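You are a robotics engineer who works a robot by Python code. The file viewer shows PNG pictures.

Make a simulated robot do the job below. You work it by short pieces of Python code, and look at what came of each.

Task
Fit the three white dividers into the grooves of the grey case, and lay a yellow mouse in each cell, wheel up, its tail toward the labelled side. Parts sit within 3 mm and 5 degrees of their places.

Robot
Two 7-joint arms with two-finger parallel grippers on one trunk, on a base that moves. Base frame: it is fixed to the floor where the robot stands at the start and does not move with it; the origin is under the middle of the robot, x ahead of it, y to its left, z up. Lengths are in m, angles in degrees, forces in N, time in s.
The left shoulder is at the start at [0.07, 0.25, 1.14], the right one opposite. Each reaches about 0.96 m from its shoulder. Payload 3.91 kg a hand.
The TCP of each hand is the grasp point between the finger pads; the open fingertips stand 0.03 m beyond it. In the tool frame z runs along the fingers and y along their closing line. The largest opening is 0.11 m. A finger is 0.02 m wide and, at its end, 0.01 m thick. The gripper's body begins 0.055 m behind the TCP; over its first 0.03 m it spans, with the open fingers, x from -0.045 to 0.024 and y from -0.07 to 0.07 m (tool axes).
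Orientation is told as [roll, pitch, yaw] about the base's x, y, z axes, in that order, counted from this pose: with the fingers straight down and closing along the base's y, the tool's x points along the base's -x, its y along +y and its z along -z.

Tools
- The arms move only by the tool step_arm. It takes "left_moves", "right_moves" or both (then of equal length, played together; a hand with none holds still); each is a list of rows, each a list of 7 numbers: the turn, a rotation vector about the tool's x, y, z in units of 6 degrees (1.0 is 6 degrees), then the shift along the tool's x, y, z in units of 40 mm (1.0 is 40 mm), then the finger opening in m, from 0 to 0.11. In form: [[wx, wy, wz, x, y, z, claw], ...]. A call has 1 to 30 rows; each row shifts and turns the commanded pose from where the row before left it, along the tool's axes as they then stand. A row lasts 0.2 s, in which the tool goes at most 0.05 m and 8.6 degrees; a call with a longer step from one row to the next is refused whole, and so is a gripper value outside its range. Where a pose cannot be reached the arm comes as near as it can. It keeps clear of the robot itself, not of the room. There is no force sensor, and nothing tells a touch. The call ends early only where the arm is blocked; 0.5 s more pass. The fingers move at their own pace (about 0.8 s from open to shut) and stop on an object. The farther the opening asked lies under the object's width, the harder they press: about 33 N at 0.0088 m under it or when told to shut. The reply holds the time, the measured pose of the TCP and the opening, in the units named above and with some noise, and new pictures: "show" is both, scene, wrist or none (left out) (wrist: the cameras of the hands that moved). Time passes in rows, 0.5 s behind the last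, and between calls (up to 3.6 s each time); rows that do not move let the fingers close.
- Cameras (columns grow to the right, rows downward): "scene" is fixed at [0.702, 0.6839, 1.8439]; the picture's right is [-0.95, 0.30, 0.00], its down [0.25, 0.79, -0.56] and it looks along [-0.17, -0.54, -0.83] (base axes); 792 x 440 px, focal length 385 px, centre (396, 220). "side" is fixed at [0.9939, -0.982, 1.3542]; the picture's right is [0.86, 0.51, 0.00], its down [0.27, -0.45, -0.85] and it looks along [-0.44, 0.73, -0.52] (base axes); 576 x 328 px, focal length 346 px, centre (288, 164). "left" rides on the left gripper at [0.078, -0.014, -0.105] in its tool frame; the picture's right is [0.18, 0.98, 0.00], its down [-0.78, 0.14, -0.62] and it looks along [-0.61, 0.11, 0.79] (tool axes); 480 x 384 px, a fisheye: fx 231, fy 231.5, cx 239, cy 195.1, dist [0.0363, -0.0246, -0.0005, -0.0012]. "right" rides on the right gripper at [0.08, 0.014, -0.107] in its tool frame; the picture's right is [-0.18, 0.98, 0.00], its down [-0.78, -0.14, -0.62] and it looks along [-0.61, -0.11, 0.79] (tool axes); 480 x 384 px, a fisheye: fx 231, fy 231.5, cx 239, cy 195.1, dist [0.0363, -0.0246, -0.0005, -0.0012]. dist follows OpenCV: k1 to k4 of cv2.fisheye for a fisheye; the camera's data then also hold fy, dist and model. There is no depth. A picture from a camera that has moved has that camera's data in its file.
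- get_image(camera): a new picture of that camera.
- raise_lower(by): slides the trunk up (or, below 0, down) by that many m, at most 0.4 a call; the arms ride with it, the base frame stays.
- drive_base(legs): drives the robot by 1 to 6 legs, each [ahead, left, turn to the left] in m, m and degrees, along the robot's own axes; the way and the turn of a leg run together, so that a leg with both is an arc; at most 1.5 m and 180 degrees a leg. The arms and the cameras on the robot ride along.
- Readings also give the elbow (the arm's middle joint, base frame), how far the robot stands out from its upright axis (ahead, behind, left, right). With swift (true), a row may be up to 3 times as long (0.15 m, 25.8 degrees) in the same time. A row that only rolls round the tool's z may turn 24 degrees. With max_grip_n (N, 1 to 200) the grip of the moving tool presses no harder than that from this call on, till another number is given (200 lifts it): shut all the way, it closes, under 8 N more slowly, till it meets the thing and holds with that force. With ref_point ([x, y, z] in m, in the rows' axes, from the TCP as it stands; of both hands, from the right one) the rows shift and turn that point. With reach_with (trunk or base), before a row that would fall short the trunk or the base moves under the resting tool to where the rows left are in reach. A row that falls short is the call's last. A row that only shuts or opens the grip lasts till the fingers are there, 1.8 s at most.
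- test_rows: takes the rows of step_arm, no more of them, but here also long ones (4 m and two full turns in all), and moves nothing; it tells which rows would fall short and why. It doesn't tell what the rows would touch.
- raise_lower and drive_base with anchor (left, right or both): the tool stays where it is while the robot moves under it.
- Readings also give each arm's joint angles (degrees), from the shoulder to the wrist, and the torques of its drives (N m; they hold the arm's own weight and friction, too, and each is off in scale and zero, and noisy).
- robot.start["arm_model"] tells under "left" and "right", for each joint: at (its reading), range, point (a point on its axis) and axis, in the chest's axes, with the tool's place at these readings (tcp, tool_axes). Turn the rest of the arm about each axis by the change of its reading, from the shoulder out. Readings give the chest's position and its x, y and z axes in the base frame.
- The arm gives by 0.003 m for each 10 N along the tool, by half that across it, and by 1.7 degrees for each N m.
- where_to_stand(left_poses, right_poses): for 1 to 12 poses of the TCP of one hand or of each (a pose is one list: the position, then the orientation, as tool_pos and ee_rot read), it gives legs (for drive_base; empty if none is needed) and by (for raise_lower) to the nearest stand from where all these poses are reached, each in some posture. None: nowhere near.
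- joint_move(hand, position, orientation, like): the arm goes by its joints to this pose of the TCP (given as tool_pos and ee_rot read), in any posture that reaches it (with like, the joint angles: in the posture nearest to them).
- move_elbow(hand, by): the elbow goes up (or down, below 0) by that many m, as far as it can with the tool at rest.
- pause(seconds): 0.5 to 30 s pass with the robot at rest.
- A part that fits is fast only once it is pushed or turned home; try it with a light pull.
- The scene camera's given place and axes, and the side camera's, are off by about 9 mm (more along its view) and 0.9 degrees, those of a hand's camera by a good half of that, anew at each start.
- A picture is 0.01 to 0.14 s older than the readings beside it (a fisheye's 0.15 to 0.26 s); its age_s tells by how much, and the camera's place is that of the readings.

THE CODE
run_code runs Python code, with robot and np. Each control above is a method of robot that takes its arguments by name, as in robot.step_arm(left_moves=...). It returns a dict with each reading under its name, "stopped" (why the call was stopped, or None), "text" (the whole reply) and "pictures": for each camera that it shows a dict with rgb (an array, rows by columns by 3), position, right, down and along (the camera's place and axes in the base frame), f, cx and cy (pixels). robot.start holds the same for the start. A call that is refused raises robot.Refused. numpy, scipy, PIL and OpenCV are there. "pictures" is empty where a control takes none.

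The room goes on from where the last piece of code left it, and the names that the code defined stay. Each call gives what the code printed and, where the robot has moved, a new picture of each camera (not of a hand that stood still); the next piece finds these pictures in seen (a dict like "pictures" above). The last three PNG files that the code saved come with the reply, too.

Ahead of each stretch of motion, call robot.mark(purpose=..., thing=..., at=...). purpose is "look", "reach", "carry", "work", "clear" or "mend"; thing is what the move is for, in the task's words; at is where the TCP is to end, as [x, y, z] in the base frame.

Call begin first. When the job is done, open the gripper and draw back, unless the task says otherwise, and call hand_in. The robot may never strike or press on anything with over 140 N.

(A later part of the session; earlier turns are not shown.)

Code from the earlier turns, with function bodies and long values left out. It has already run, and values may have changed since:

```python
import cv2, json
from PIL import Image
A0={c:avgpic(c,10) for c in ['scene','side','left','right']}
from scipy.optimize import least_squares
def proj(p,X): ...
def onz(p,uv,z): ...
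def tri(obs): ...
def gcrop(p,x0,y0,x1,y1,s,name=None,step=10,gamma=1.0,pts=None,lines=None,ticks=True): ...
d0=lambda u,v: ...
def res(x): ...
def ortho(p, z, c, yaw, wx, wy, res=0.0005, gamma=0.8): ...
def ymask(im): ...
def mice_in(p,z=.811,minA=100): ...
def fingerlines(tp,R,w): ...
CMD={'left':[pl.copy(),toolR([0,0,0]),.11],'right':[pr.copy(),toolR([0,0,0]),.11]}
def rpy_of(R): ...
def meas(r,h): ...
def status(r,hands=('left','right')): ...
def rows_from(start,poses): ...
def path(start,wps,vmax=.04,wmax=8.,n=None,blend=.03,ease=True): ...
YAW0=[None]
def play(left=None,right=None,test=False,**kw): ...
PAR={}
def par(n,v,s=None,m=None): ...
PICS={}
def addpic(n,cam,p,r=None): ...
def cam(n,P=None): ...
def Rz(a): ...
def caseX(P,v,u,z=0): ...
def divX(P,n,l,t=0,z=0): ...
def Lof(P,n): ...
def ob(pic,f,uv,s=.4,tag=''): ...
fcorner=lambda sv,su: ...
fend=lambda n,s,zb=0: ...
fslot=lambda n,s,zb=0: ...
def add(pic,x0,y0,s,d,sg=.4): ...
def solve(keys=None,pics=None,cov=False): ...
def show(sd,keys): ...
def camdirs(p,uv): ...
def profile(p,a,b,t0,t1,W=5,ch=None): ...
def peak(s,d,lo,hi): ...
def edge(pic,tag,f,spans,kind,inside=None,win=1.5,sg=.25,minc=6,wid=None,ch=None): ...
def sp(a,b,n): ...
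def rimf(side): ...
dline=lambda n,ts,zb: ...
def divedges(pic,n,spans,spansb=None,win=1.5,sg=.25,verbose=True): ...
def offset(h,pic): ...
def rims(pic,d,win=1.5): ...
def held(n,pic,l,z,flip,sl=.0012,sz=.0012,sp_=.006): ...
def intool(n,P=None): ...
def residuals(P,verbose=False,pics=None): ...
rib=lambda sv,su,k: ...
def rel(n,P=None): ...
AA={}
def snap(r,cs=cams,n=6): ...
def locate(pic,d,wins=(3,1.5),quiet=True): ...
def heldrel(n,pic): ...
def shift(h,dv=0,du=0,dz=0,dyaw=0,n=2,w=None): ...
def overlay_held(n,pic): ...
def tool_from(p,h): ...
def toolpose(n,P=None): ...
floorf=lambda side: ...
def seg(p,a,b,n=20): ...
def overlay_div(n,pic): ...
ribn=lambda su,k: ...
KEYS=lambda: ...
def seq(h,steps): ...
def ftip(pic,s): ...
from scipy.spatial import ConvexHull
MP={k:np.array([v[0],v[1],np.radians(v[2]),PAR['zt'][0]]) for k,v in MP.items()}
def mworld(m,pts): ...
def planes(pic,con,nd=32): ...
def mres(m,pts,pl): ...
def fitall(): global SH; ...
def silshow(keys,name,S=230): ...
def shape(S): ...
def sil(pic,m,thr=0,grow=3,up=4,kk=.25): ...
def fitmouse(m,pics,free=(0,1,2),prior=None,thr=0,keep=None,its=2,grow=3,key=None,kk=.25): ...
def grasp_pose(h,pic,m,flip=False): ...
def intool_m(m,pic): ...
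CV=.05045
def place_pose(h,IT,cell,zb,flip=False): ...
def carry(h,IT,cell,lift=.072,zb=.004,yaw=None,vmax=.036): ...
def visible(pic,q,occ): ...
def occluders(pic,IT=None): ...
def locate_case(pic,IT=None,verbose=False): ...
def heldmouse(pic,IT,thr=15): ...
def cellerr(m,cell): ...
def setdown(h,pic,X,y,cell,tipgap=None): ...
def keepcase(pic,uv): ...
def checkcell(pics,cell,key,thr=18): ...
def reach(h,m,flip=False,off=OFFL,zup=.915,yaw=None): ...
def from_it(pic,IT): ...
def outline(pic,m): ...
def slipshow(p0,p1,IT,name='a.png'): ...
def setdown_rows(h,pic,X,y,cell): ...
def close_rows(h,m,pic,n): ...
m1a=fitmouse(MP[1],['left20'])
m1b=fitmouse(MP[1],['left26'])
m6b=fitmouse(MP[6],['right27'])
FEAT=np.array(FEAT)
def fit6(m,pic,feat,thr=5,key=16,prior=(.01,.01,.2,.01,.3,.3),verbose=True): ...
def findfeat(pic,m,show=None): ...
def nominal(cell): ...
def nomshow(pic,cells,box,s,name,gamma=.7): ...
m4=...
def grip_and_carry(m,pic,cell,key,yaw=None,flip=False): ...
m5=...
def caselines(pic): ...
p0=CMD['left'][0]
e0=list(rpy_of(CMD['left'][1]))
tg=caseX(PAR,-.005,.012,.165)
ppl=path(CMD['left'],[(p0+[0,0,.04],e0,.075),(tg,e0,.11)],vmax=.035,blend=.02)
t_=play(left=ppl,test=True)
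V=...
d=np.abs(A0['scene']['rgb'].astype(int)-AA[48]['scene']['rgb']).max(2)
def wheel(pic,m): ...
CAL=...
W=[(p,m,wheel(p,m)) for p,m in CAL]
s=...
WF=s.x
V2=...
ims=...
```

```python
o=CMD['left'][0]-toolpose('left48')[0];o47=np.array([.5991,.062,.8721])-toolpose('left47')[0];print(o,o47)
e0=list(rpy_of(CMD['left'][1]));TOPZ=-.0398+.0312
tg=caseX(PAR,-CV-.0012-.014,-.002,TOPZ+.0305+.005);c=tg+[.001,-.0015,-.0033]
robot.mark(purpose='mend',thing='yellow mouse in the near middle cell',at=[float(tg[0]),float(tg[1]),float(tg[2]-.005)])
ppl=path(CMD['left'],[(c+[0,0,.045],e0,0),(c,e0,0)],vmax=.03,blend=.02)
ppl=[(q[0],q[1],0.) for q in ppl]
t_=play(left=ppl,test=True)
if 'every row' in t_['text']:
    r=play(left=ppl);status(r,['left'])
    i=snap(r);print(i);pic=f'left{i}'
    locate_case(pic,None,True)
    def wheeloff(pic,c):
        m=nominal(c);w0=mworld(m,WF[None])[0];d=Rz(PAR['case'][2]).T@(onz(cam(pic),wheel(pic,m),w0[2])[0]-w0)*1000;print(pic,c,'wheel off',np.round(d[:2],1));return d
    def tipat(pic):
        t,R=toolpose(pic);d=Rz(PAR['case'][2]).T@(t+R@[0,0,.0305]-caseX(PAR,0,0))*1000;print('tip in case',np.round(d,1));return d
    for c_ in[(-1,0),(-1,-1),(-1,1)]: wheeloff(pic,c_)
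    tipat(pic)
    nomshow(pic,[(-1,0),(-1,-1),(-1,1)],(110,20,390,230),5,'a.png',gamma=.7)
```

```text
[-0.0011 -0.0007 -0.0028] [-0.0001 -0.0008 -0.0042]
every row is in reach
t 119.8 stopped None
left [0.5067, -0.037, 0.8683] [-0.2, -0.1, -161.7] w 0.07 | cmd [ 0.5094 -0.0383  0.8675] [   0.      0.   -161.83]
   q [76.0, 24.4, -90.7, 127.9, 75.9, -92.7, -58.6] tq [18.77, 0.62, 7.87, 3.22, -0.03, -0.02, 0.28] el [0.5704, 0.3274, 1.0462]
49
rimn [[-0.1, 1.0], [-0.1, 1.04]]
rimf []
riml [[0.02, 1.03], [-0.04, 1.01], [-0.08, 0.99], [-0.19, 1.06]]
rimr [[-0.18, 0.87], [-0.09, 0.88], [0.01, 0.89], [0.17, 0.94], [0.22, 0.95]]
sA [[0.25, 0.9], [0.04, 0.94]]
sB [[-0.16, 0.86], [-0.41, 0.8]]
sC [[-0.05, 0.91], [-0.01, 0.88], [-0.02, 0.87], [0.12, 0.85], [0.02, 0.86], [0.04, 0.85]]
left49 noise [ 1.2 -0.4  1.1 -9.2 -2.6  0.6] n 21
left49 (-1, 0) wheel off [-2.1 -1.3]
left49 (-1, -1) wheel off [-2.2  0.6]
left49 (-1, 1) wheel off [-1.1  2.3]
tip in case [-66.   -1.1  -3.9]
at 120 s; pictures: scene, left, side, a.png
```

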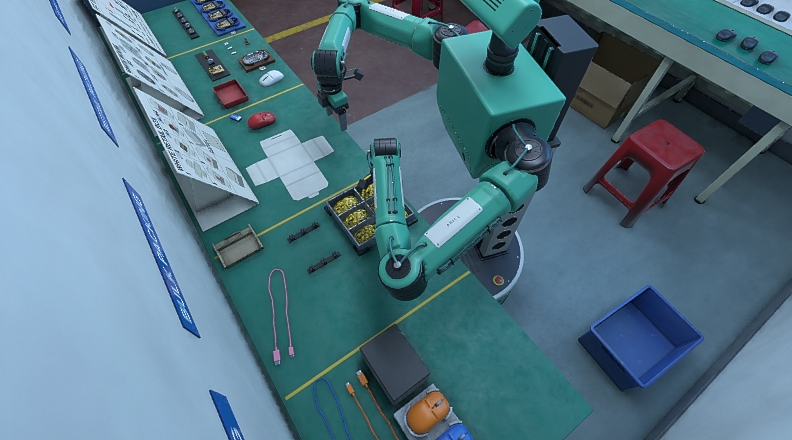

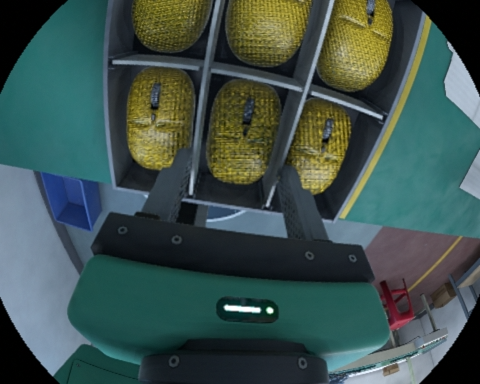

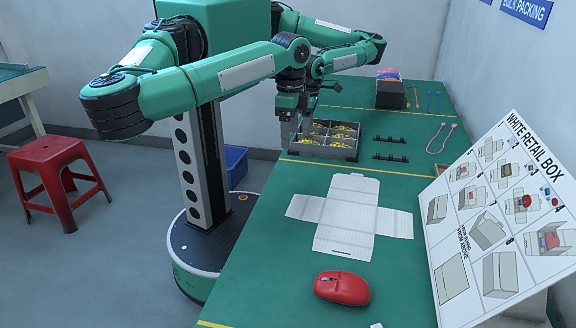

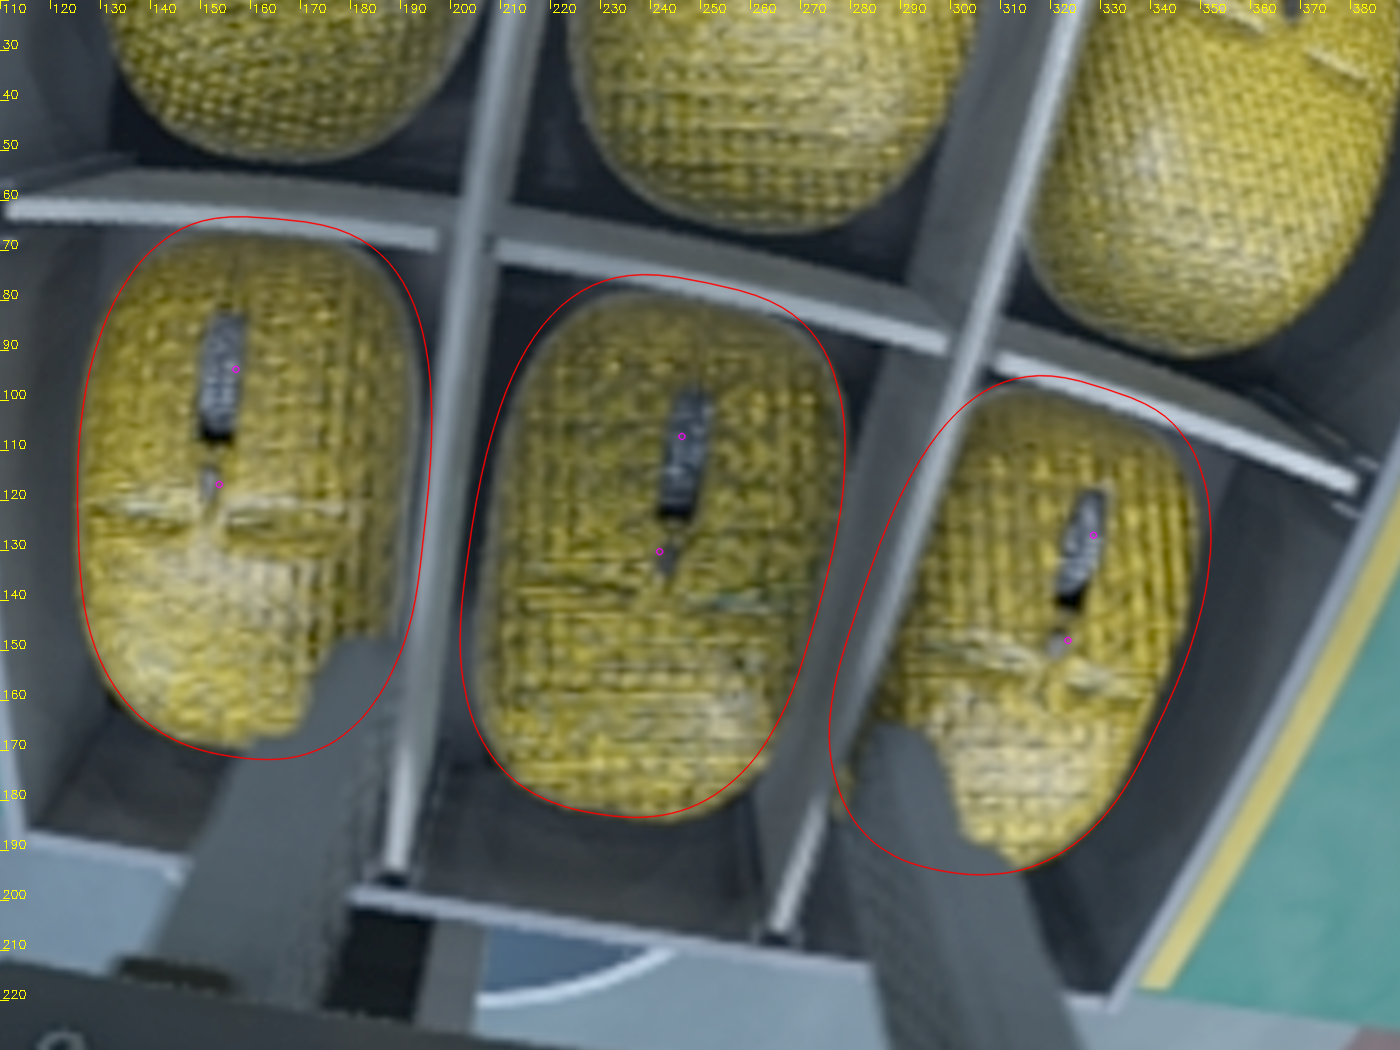

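```python
import inspect
print(CMD['left'])
from PIL import Image
r=robot.get_image(camera='left')
p=r['pictures']['left']
Image.fromarray(p['rgb']).resize((1200,960),Image.LANCZOS).save('now_left.png')
print(r['text'][:1500])
```

```text
[array([ 0.5094, -0.0383,  0.8675]), array([[ 0.9501,  0.3118,  0.    ],
       [ 0.3118, -0.9501,  0.    ],
       [ 0.    ,  0.    , -1.    ]]), 0.0]
taken
at 122 s; pictures: now_left.png
```

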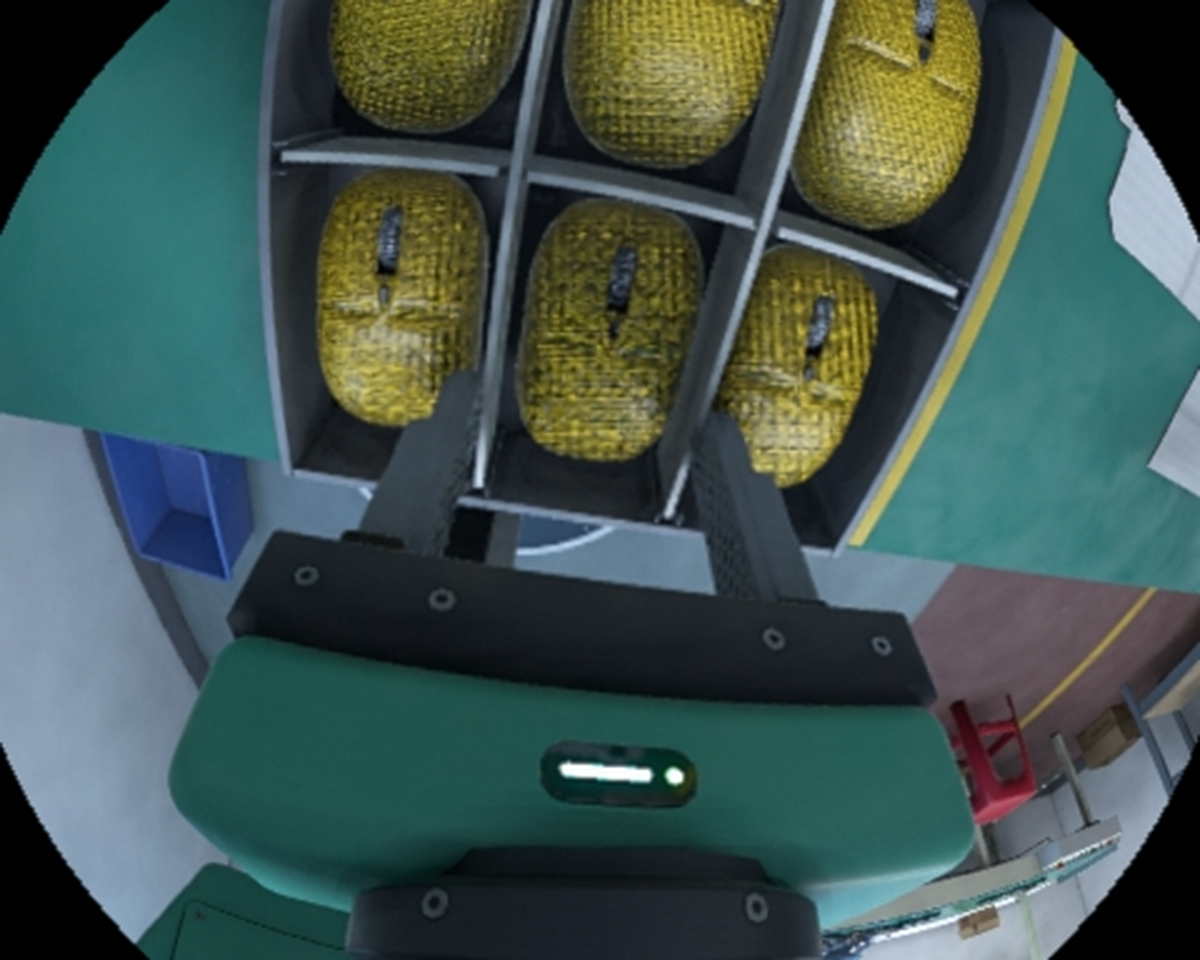

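```python
p0,R0,_=CMD['left']
robot.mark(purpose='mend',thing='yellow mouse in the near middle cell',at=[float(x) for x in p0+[0,0,.010]])
r=play(left=[(p0,R0,.080)],max_grip_n=200)
print('w',r['left_gripper_width'],r['stopped'])
if r['left_gripper_width']>.077:
    r=play(left=shift('left',0,0,.010,0,2))
    print(r['left_tool_pos'])
    r=play(left=[(CMD['left'][0],R0,0.)])
status(r,['left'])
i=snap(r);print(i)
locate_case(f'left{i}',None,True);tipat(f'left{i}')
gcrop(cam(f'left{i}'),80,0,440,260,3.5,'a.png',step=20)
```

```text
w 0.0808 None
[0.5065, -0.0388, 0.8788]
t 124.9 stopped None
left [0.5086, -0.0372, 0.8785] [-0.2, 0.0, -161.8] w 0.0 | cmd [ 0.5094 -0.0383  0.8775] [   0.      0.   -161.83]
   q [77.2, 24.3, -90.5, 128.2, 77.1, -92.8, -58.1] tq [18.27, 1.44, 7.26, 3.1, -0.14, -0.07, 0.3] el [0.5728, 0.3299, 1.0553]
50
rimn [[0.09, 0.99], [0.08, 1.04], [-0.21, 1.08], [-0.2, 0.98]]
rimf []
riml [[-0.0, 1.01], [0.05, 1.01], [0.03, 0.98]]
rimr [[-0.18, 1.09], [-0.08, 1.12], [-0.02, 1.1], [0.03, 1.1], [0.03, 1.1]]
sA []
sB [[0.12, 0.88], [0.1, 0.87], [0.01, 0.82], [0.11, 0.89]]
sC [[-0.0, 0.91], [0.04, 0.88], [0.01, 0.87], [0.08, 0.85], [0.03, 0.86], [0.04, 0.87]]
left50 noise [-0.7 -0.1 -0.2 -0.6  0.1 -0.3] n 22
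tip in case [-67.   -1.8   6.1]
at 125 s; pictures: scene, left, side, a.png
```

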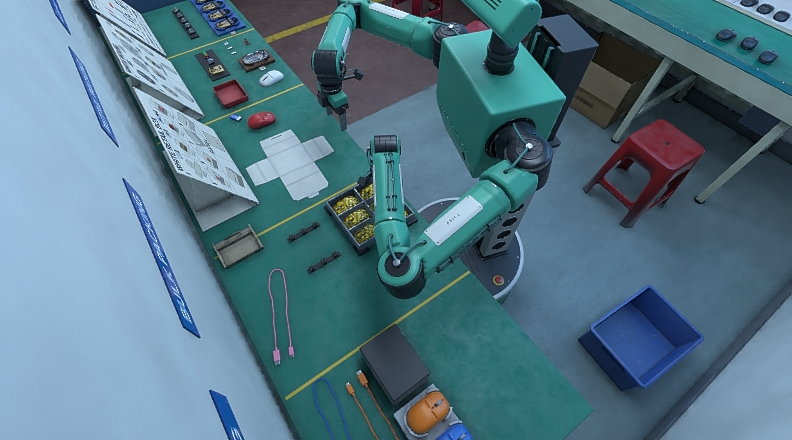

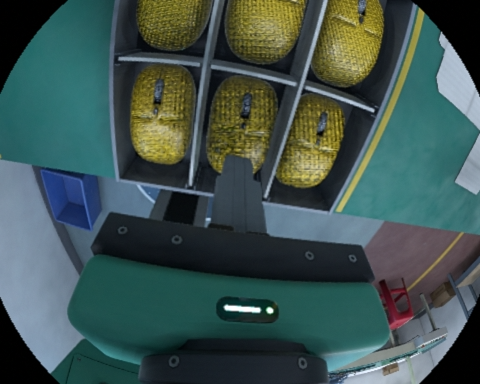

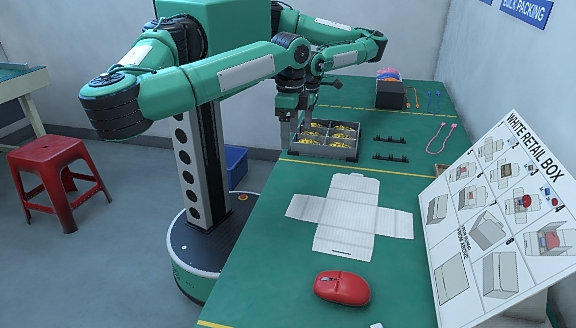

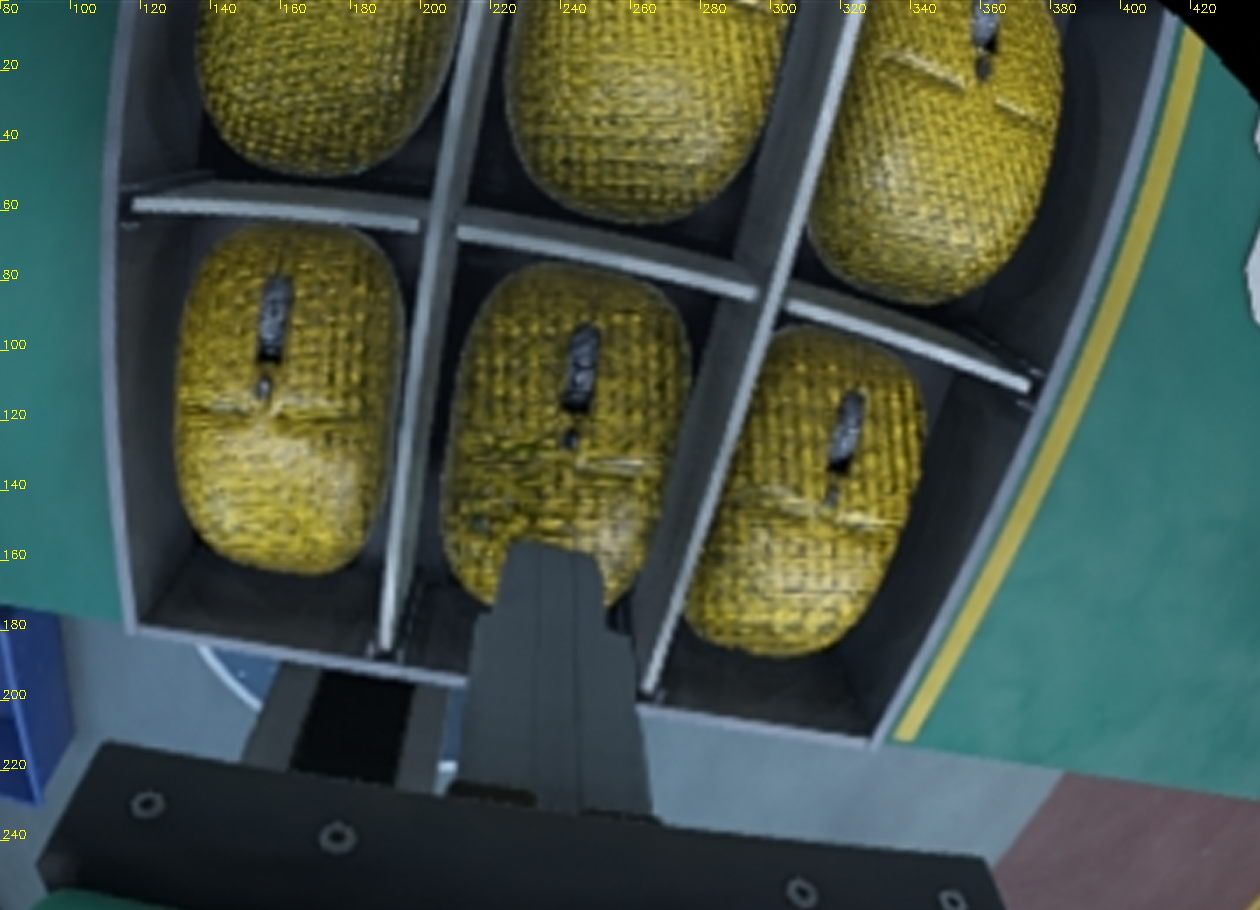

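```python
for c in [(-1,1),(-1,0),(-1,-1)]:
    wheeloff('left50',c)
    try: checkcell(['left50'],c,'t50_%d'%c[1],thr=2)
    except Exception as e: print('err',e)
nomshow('left50',[(-1,1),(-1,0),(-1,-1)],(110,40,380,220),5,'a.png')
print([k for k in MP])
print(WF,FEAT)
```

```text
left50 (-1, 1) wheel off [-1.1  2.1]
mouse [0.5007 0.0324 0.8041] yaw 18.3 tilt [] rms 0.55 bias -0.0
cell (-1, 1) off mm [ -1.3   1.5 -39.8] yaw 0.4
left50 (-1, 0) wheel off [-2.1 -1.2]
mouse [ 0.5213 -0.032   0.8041] yaw 18.5 tilt [] rms 0.83 bias 0.71
cell (-1, 0) off mm [ -1.5  -1.4 -39.8] yaw 0.7
left50 (-1, -1) wheel off [-2.3  0.9]
mouse [ 0.5396 -0.0916  0.8041] yaw 17.8 tilt [] rms 0.5 bias 0.13
cell (-1, -1) off mm [ -2.3   1.  -39.8] yaw -0.0
[1, 2, 3, 4, 5, 6, 11, 16, 12, 14, 15, 13, 20, 't50_1', 't50_0', 't50_-1']
[0.0261 0.0002 0.0208] [[0.0263 0.     0.0217]
 [0.0103 0.     0.0271]]
at 125 s; pictures: a.png
```

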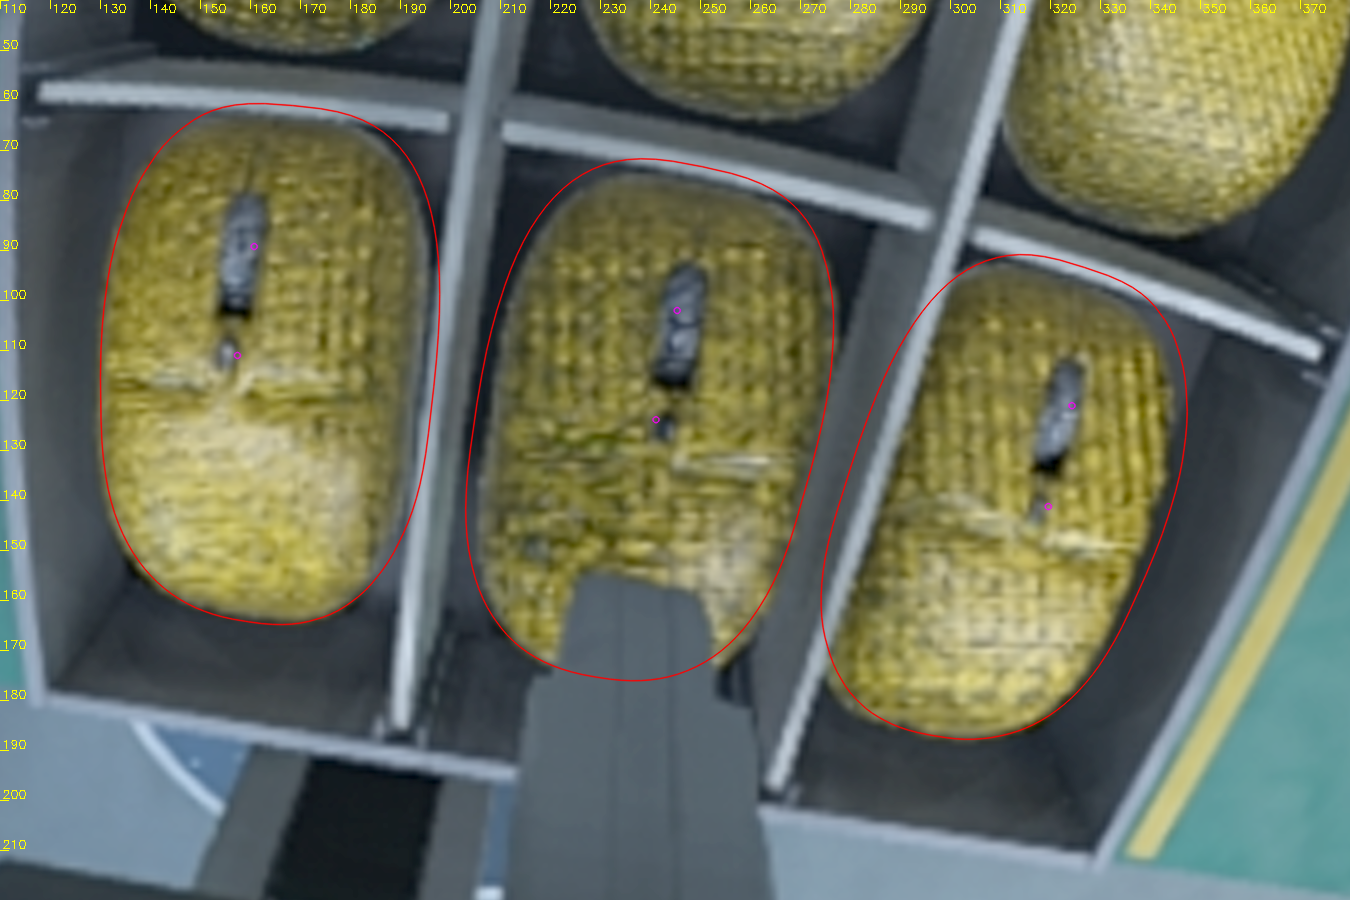

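```python
goal=CMD['left'][0]+Rz(PAR['case'][2])@[.0009+.0016,.0020,-.0162]
robot.mark(purpose='mend',thing='yellow mouse in the near middle cell',at=[float(x) for x in goal])
r=play(left=seq('left',[(.0009,0,-.012,0,2),(0,0,-.0042,0,2),(0,0,0,0,1),(.0016,.0020,0,0,3),(0,0,0,0,1)]))
status(r,['left'])
i=snap(r);print(i)
n=f'left{i}'
locate_case(n,None,True);tipat(n)
for c in [(-1,1),(-1,0),(-1,-1)]: wheeloff(n,c)
nomshow(n,[(-1,1),(-1,0),(-1,-1)],(100,20,390,220),4.5,'a.png')
```

```text
t 126.8 stopped None
left [0.5095, -0.0343, 0.8654] [-0.2, 0.0, -161.8] w 0.0 | cmd [ 0.5112 -0.0356  0.8613] [   0.      0.   -161.83]
   q [76.0, 24.7, -91.7, 127.6, 75.1, -91.8, -59.0] tq [18.37, 1.52, 6.06, 3.94, -0.06, -0.23, 0.36] el [0.5695, 0.3298, 1.0497]
51
rimn [[0.22, 1.05], [0.15, 1.06], [-0.11, 1.07], [-0.11, 1.06]]
rimf []
riml [[0.05, 1.03], [0.09, 1.01], [0.12, 1.0], [0.15, 1.06]]
rimr [[0.02, 1.3], [0.02, 1.29], [-0.05, 1.21], [-0.04, 1.19]]
sA [[-0.96, 0.9], [-0.87, 0.88]]
sB [[0.24, 0.87], [0.15, 0.84], [0.05, 0.79], [0.21, 0.91]]
sC [[-0.02, 0.9], [-0.01, 0.89], [-0.02, 0.87], [0.08, 0.87], [0.02, 0.86], [0.01, 0.86]]
left51 noise [-0.4  0.2  0.5  0.2 -0.1 -0.4] n 24
tip in case [-64.1  -0.9  -9. ]
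left51 (-1, 1) wheel off [-1.1  2.1]
left51 (-1, 0) wheel off [-0.9  0.3]
left51 (-1, -1) wheel off [-2.  1.]
at 127 s; pictures: scene, left, side, a.png
```

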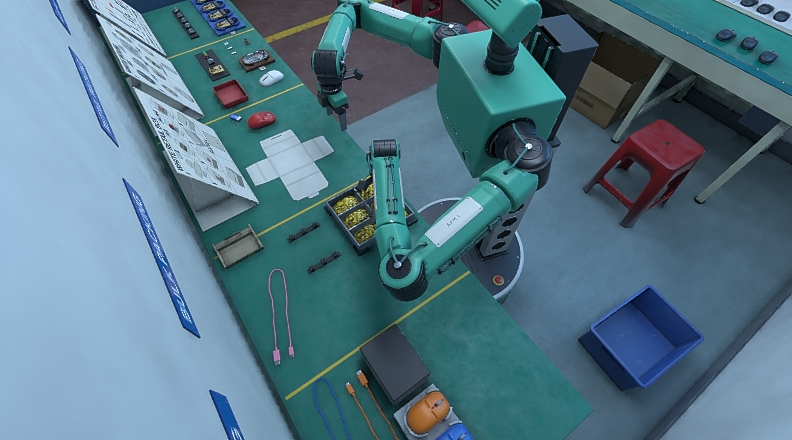

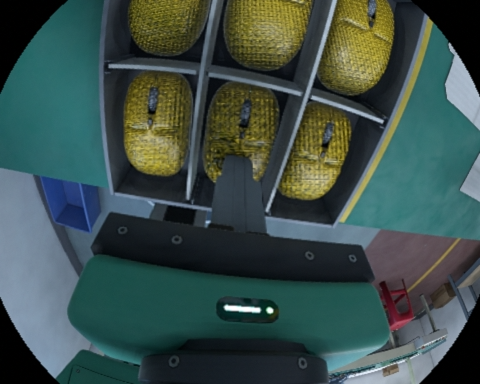

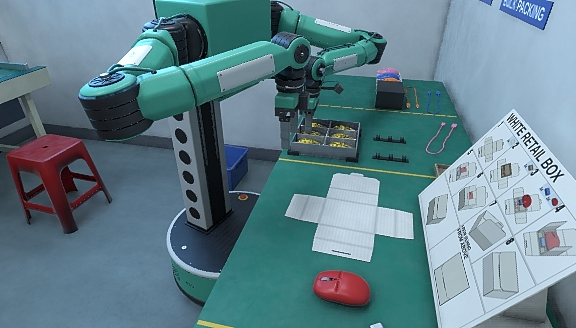

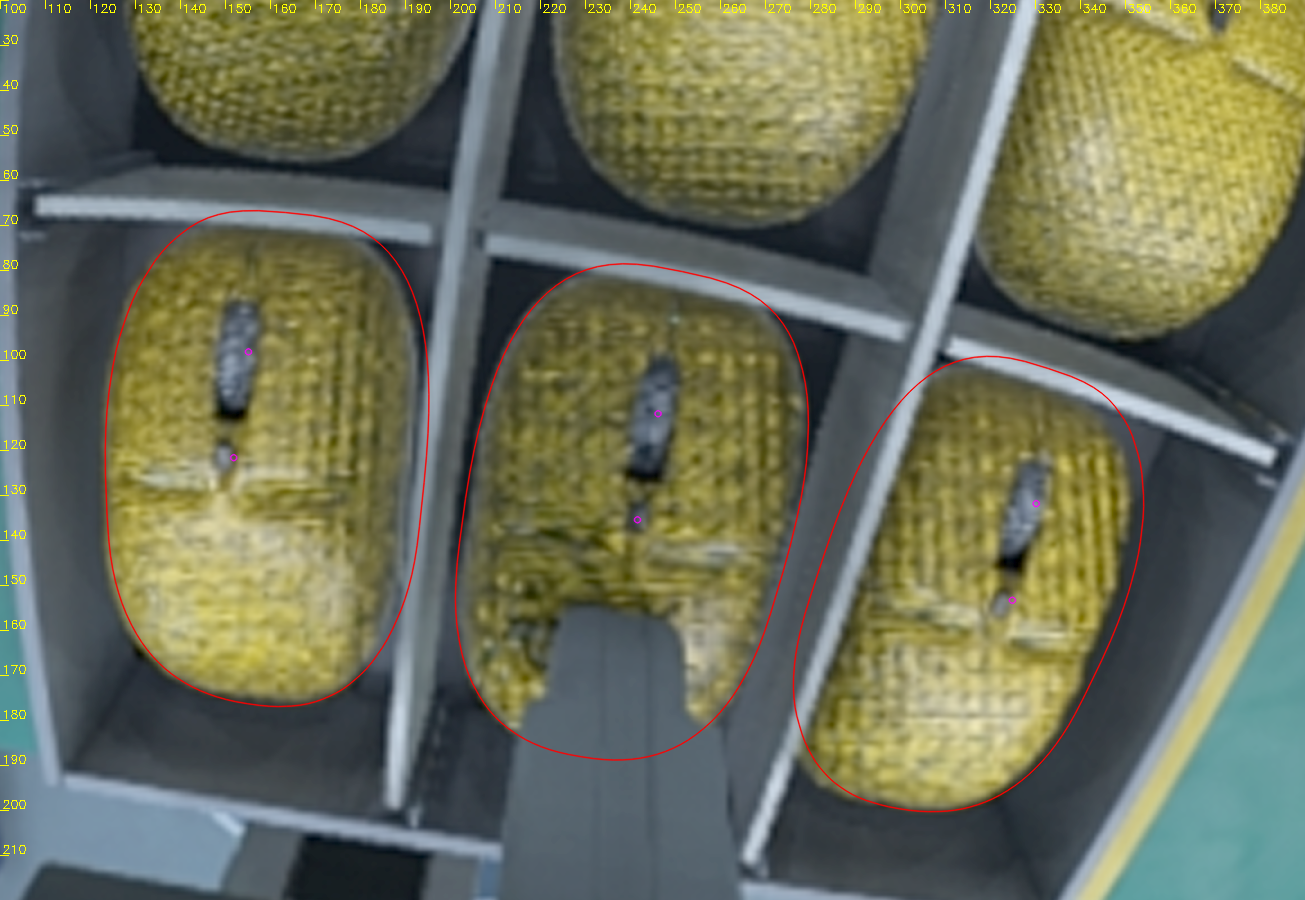

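```python
Rc=Rz(PAR['case'][2]);p0,R0,_=CMD['left'];e=rpy_of(R0)
print(YAW0,e)
d=np.array([-.0020,-.0628,0.])
top1=p0+[0,0,.024];top2=p0+Rc@d+[0,0,.024];low=p0+Rc@d+[0,0,.0042]
ps=shift('left',0,0,.006,0,1)
ps+=path([ps[-1][0],R0,0.],[(top1,e,0),(top2,e,0),(low,e,0)],vmax=.018,blend=.008)
for q in ps: print(np.round(Rc.T@(q[0]-p0)*1000+[-64.1,-.9,-10.1],1), np.round(rpy_of(q[1]),1))
```

```text
[None] [   0.        0.     -161.8294]
[-64.1  -0.9  -4.1] [   0.     0.  -161.8]
[-64.1  -0.9   1.6] [   0.     0.  -161.8]
[-64.2  -2.8  11.8] [   0.     0.  -161.8]
[-64.6 -17.   13.9] [   0.     0.  -161.8]
[-65.1 -33.2  13.9] [   0.     0.  -161.8]
[-65.6 -49.4  13.9] [   0.     0.  -161.8]
[-66.1 -62.6  10.8] [   0.     0.  -161.8]
[-66.1 -63.7  -0.2] [   0.     0.  -161.8]
[-66.1 -63.7  -5.9] [   0.     0.  -161.8]
at 127 s; pictures: none, as the robot has not moved
```

```python
def ext(ps,steps):
    keep=CMD['left'];CMD['left']=list(ps[-1]);o=seq('left',steps);CMD['left']=keep;return ps+o
ps2=ext(ps,[(0,0,-.0042,0,2),(0,0,0,0,1),(.0021,-.0017,0,0,3),(0,0,0,0,1)])
robot.mark(purpose='mend',thing='yellow mouse in the near right cell',at=[float(x) for x in ps2[-1][0]])
r=play(left=ps2)
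status(r,['left'])
i=snap(r);print(i)
n=f'left{i}'
locate_case(n,None,True);tipat(n)
for c in [(-1,1),(-1,0),(-1,-1)]:
    try: wheeloff(n,c)
    except Exception as ex: print(c,ex)
nomshow(n,[(-1,1),(-1,0),(-1,-1)],(40,20,330,220),4.5,'a.png')
```

```text
t 130.1 stopped None
left [0.5305, -0.0967, 0.8656] [-0.2, 0.0, -161.8] w 0.0 | cmd [ 0.531  -0.0969  0.8613] [   0.      0.   -161.83]
   q [76.3, 15.6, -91.1, 118.4, 76.0, -92.1, -59.1] tq [19.88, -1.0, 7.27, 3.66, -0.14, -0.06, 0.21] el [0.5875, 0.2693, 1.0498]
52
rimn [[-0.13, 1.1], [-0.11, 1.09], [-0.1, 1.08], [-0.13, 1.08]]
rimf []
riml [[0.04, 1.11], [0.04, 1.12], [0.04, 1.11]]
rimr [[-0.35, 0.93], [-0.11, 1.0], [-0.06, 1.02]]
sA [[-0.83, 0.91]]
sB [[0.11, 0.89], [0.11, 0.89], [0.01, 0.87], [0.13, 0.95]]
sC [[0.09, 0.87], [0.13, 0.88], [0.05, 0.86], [0.06, 0.86], [0.02, 0.87], [-0.03, 0.88]]
left52 noise [-0.9 -0.5 -0.9 -0.7 -0.9 -1.6] n 21
tip in case [-63.6 -64.4  -8.9]
left52 (-1, 1) wheel off [-1.2  3.2]
left52 (-1, 0) wheel off [-0.5  1.4]
left52 (-1, -1) wheel off [-1.8  1.1]
at 130 s; pictures: scene, left, side, a.png
```

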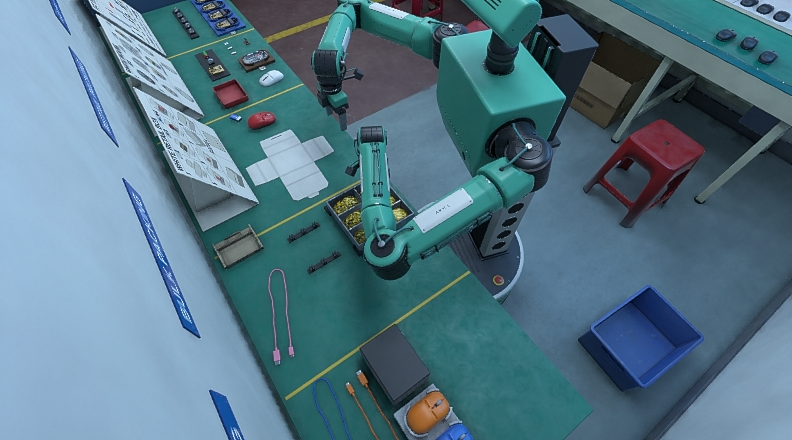

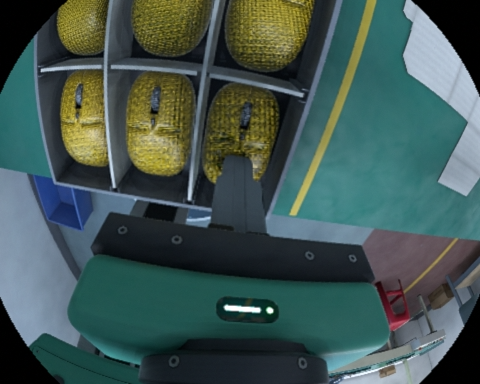

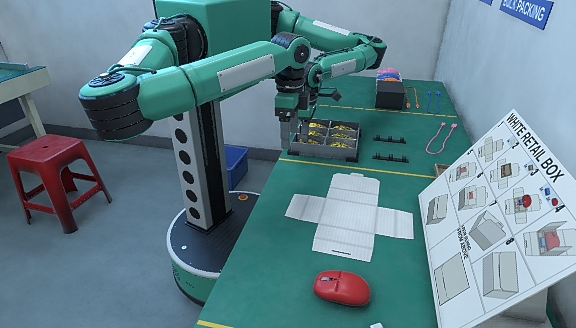

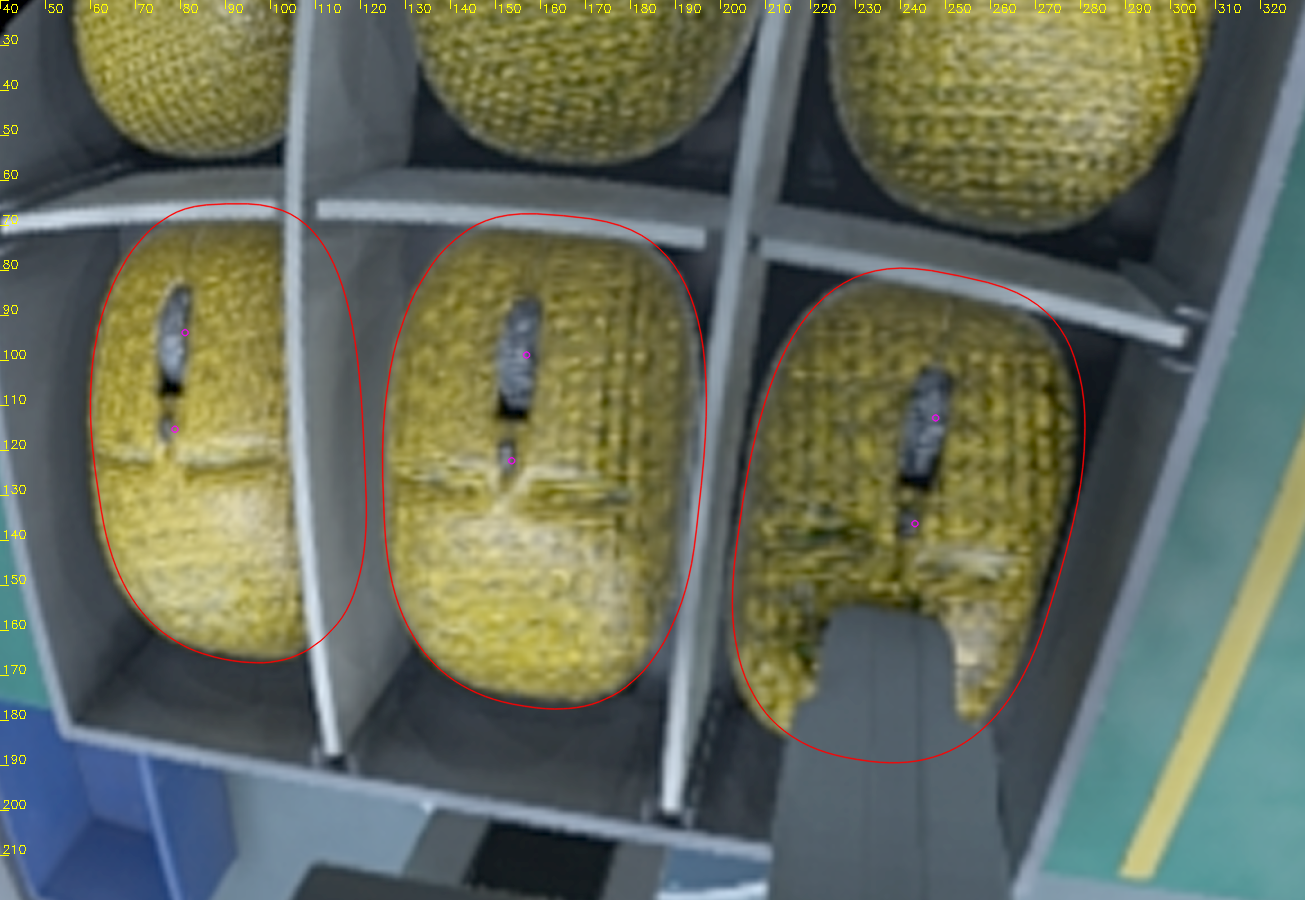

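```python
ps2=seq('left',[(.0011,-.0010,0,0,2)])
robot.mark(purpose='mend',thing='yellow mouse in the near right cell',at=[float(x) for x in ps2[-1][0]])
r=play(left=ps2)
status(r,['left'])
i=snap(r);print(i)
n=f'left{i}'
locate_case(n,None,True);tipat(n)
for c in [(-1,1),(-1,0),(-1,-1)]:
    try: wheeloff(n,c)
    except Exception as ex: print(c,ex)
nomshow(n,[(-1,1),(-1,0),(-1,-1)],(40,20,330,220),4.5,'a.png')
```

```text
t 130.8 stopped None
left [0.5322, -0.0972, 0.8645] [-0.2, 0.0, -161.8] w 0.0 | cmd [ 0.5324 -0.0976  0.8613] [   0.      0.   -161.83]
   q [76.3, 15.5, -91.1, 118.1, 76.0, -92.1, -59.4] tq [19.87, -0.92, 6.69, 3.03, -0.13, -0.04, 0.21] el [0.589, 0.2696, 1.0463]
53
rimn [[-0.14, 1.1], [-0.07, 1.05], [-0.16, 1.08], [-0.18, 1.09]]
rimf []
riml [[0.03, 1.1], [0.06, 1.1], [0.1, 1.12]]
rimr [[-0.33, 0.92], [-0.13, 0.99], [-0.05, 1.02]]
sA [[-0.9, 0.91]]
sB [[0.05, 0.9], [0.09, 0.89], [0.02, 0.89], [0.1, 0.93]]
sC [[0.05, 0.87], [0.11, 0.88], [0.06, 0.86], [0.06, 0.86], [0.01, 0.88], [0.0, 0.88]]
left53 noise [-0.2  0.2 -0.2 -0.2 -1.2 -0.9] n 21
tip in case [-62.4 -65.1  -8.9]
left53 (-1, 1) wheel off [-1.2  3.1]
left53 (-1, 0) wheel off [-0.4  1.4]
left53 (-1, -1) wheel off [-0.7  0.4]
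at 131 s; pictures: scene, side, a.png
```

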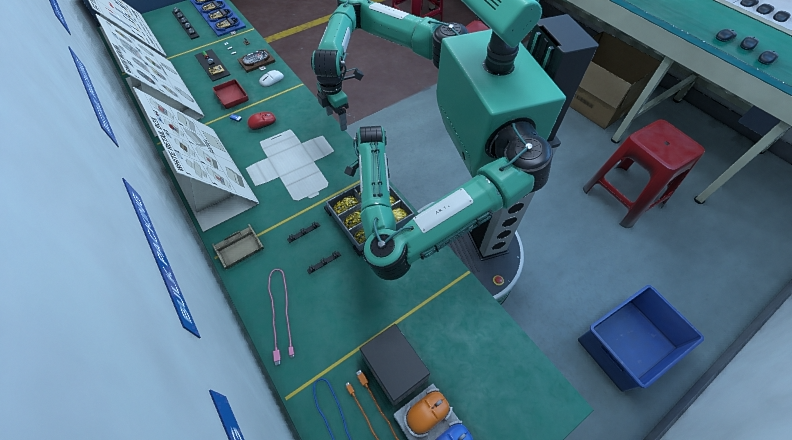

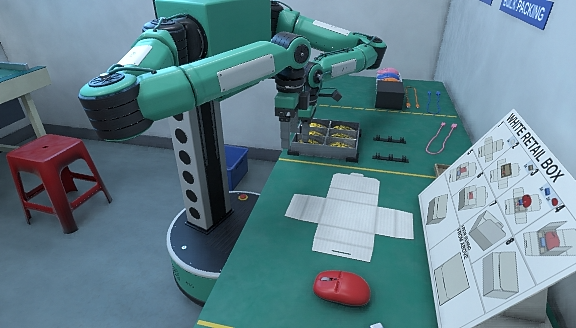

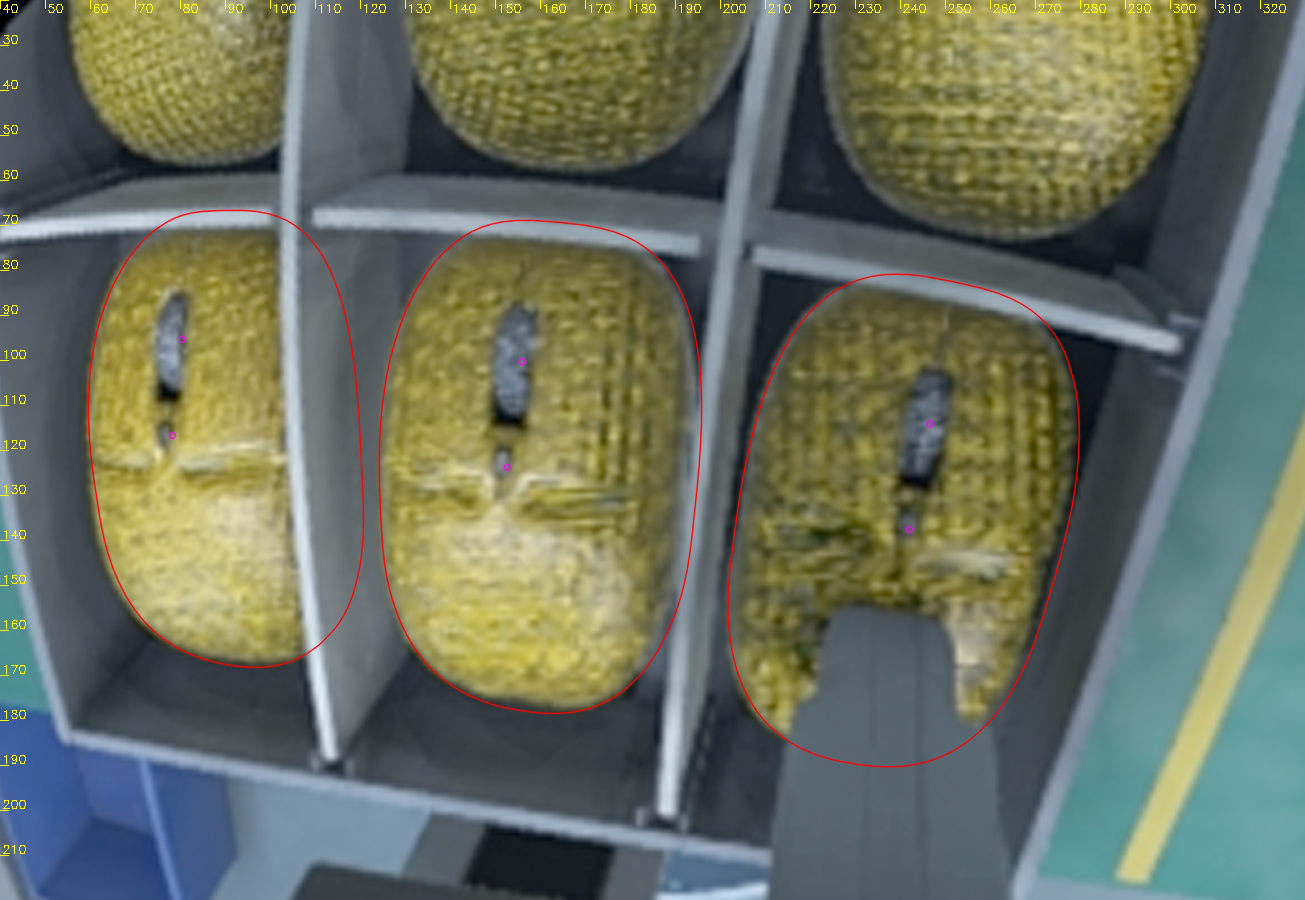

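```python
p0,R0,_=CMD['left'];e=rpy_of(R0)
end=caseX(PAR,-.015,.012,.175)
ps=shift('left',0,0,.006,0,1)
ps+=path([ps[-1][0],R0,0.],[(p0+[0,0,.05],e,0.),(end,e,.09)],vmax=.035,blend=.015)
for q in ps: print(np.round(Rc.T@(q[0]-p0)*1000+[-62.4,-65,-10.1],1), round(q[2],3))
robot.mark(purpose='clear',thing='grey case with dividers and mice',at=[float(x) for x in end])
r=play(left=ps)
status(r)
i=snap(r);print(i)
n=f'left{i}'
locate_case(n,None,True)
cells=[(a,b) for a in(1,-1) for b in(1,0,-1)]
for c in cells:
    try:
        wheeloff(n,c);checkcell([n],c,'f%d%d'%c,thr=2)
    except Exception as ex: print(c,ex)
q=proj(cam(n),np.array([caseX(PAR,a*.115,b*.11) for a in(1,-1) for b in(1,-1)]));x0,y0=np.floor(q.min(0)).astype(int);x1,y1=np.ceil(q.max(0)).astype(int)
nomshow(n,cells,(x0,y0,x1,y1),5,'a.png')
gcrop(cam(n),x0,y0,x1,y1,5,'b.png',gamma=.8,ticks=False)
```

```text
[-62.4 -65.   -4.1] 0.0
[-62.4 -65.    6.4] 0.0
[-62.3 -64.9  28.7] 0.0
[-56.2 -54.5  54.2] 0.012
[-46.4 -37.7  77. ] 0.031
[-36.6 -20.9  99.7] 0.05
[-26.7  -4.2 122.5] 0.069
[-19.4   8.4 139.5] 0.083
[-15.9  14.2 147.5] 0.09
t 133.2 stopped None
left [0.5516, -0.0099, 1.0224] [0.2, 0.0, -161.7] w 0.0898 | cmd [ 0.5523 -0.0079  1.0189] [   0.      0.   -161.83]
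   q [90.2, 28.8, -77.3, 124.6, 97.2, -100.2, -65.3] tq [19.39, 0.79, 7.3, 1.3, -0.17, -0.18, 0.31] el [0.5692, 0.3554, 1.1462]
right [0.5971, -0.3088, 0.9808] [0.1, 0.0, 18.1] w 0.0803 | cmd [ 0.6  -0.31  0.98] [ 0.    0.   18.08]
   q [85.3, 57.0, -78.7, 126.0, -87.9, 97.4, -129.0] tq [15.0, 0.0, 9.57, -0.25, 0.04, -0.18, -0.09] el [0.4442, -0.6401, 1.1234]
54
rimn [[0.02, 1.16], [-0.03, 1.21], [-0.04, 1.08], [-0.14, 1.27]]
rimf [[0.02, 1.14], [0.01, 1.13], [-0.04, 1.11], [-0.04, 1.13], [-0.05, 1.14], [-0.02, 1.14]]
riml [[0.02, 1.17], [0.06, 1.17], [0.05, 0.94], [0.04, 0.96], [0.14, 1.05]]
rimr [[-0.26, 1.03], [-0.3, 1.09], [-0.23, 1.09], [-0.22, 1.09], [-0.18, 1.09]]
sA [[-0.52, 1.0], [-0.55, 1.0], [-0.49, 0.96], [-0.43, 1.13], [-0.42, 1.05], [-0.43, 1.13]]
sB [[0.11, 1.09], [0.11, 1.07], [0.13, 1.0], [0.1, 1.06], [0.09, 1.11], [0.07, 1.09]]
sC [[0.02, 1.04], [0.02, 1.02], [-0.0, 1.04], [0.05, 1.02], [0.05, 1.03], [-0.01, 1.0]]
left54 noise [ 1.3  0.5  0.4  0.2 -1.7 -0.3] n 38
left54 (1, 1) wheel off [-0.6  0.7]
mouse [0.5973 0.0634 0.8041] yaw 16.4 tilt [] rms 0.33 bias -0.0
cell (1, 1) off mm [ -0.8   1.3 -39.8] yaw -1.5
left54 (1, 0) wheel off [-0.7  0.7]
mouse [0.6174 0.0005 0.8041] yaw 18.6 tilt [] rms 0.31 bias 0.01
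cell (1, 0) off mm [ -0.9   0.1 -39.8] yaw 0.7
left54 (1, -1) wheel off [-0.9  0.3]
mouse [ 0.6369 -0.0618  0.8041] yaw 18.7 tilt [] rms 0.22 bias 0.01
cell (1, -1) off mm [ -1.4  -0.5 -39.8] yaw 0.8
left54 (-1, 1) wheel off [-1.2  1.7]
mouse [0.5003 0.0323 0.8041] yaw 18.9 tilt [] rms 0.3 bias -0.2
cell (-1, 1) off mm [ -1.7   1.5 -39.8] yaw 1.0
left54 (-1, 0) wheel off [-0.8  0.6]
mouse [ 0.5211 -0.0303  0.8041] yaw 19.3 tilt [] rms 0.25 bias -0.19
cell (-1, 0) off mm [ -1.2   0.3 -39.8] yaw 1.4
left54 (-1, -1) wheel off [-0.1 -0.7]
mouse [ 0.542  -0.0925  0.8041] yaw 17.2 tilt [] rms 0.36 bias -0.46
cell (-1, -1) off mm [ -0.3  -0.6 -39.8] yaw -0.6
at 133 s; pictures: scene, left, side, a.png, b.png
```

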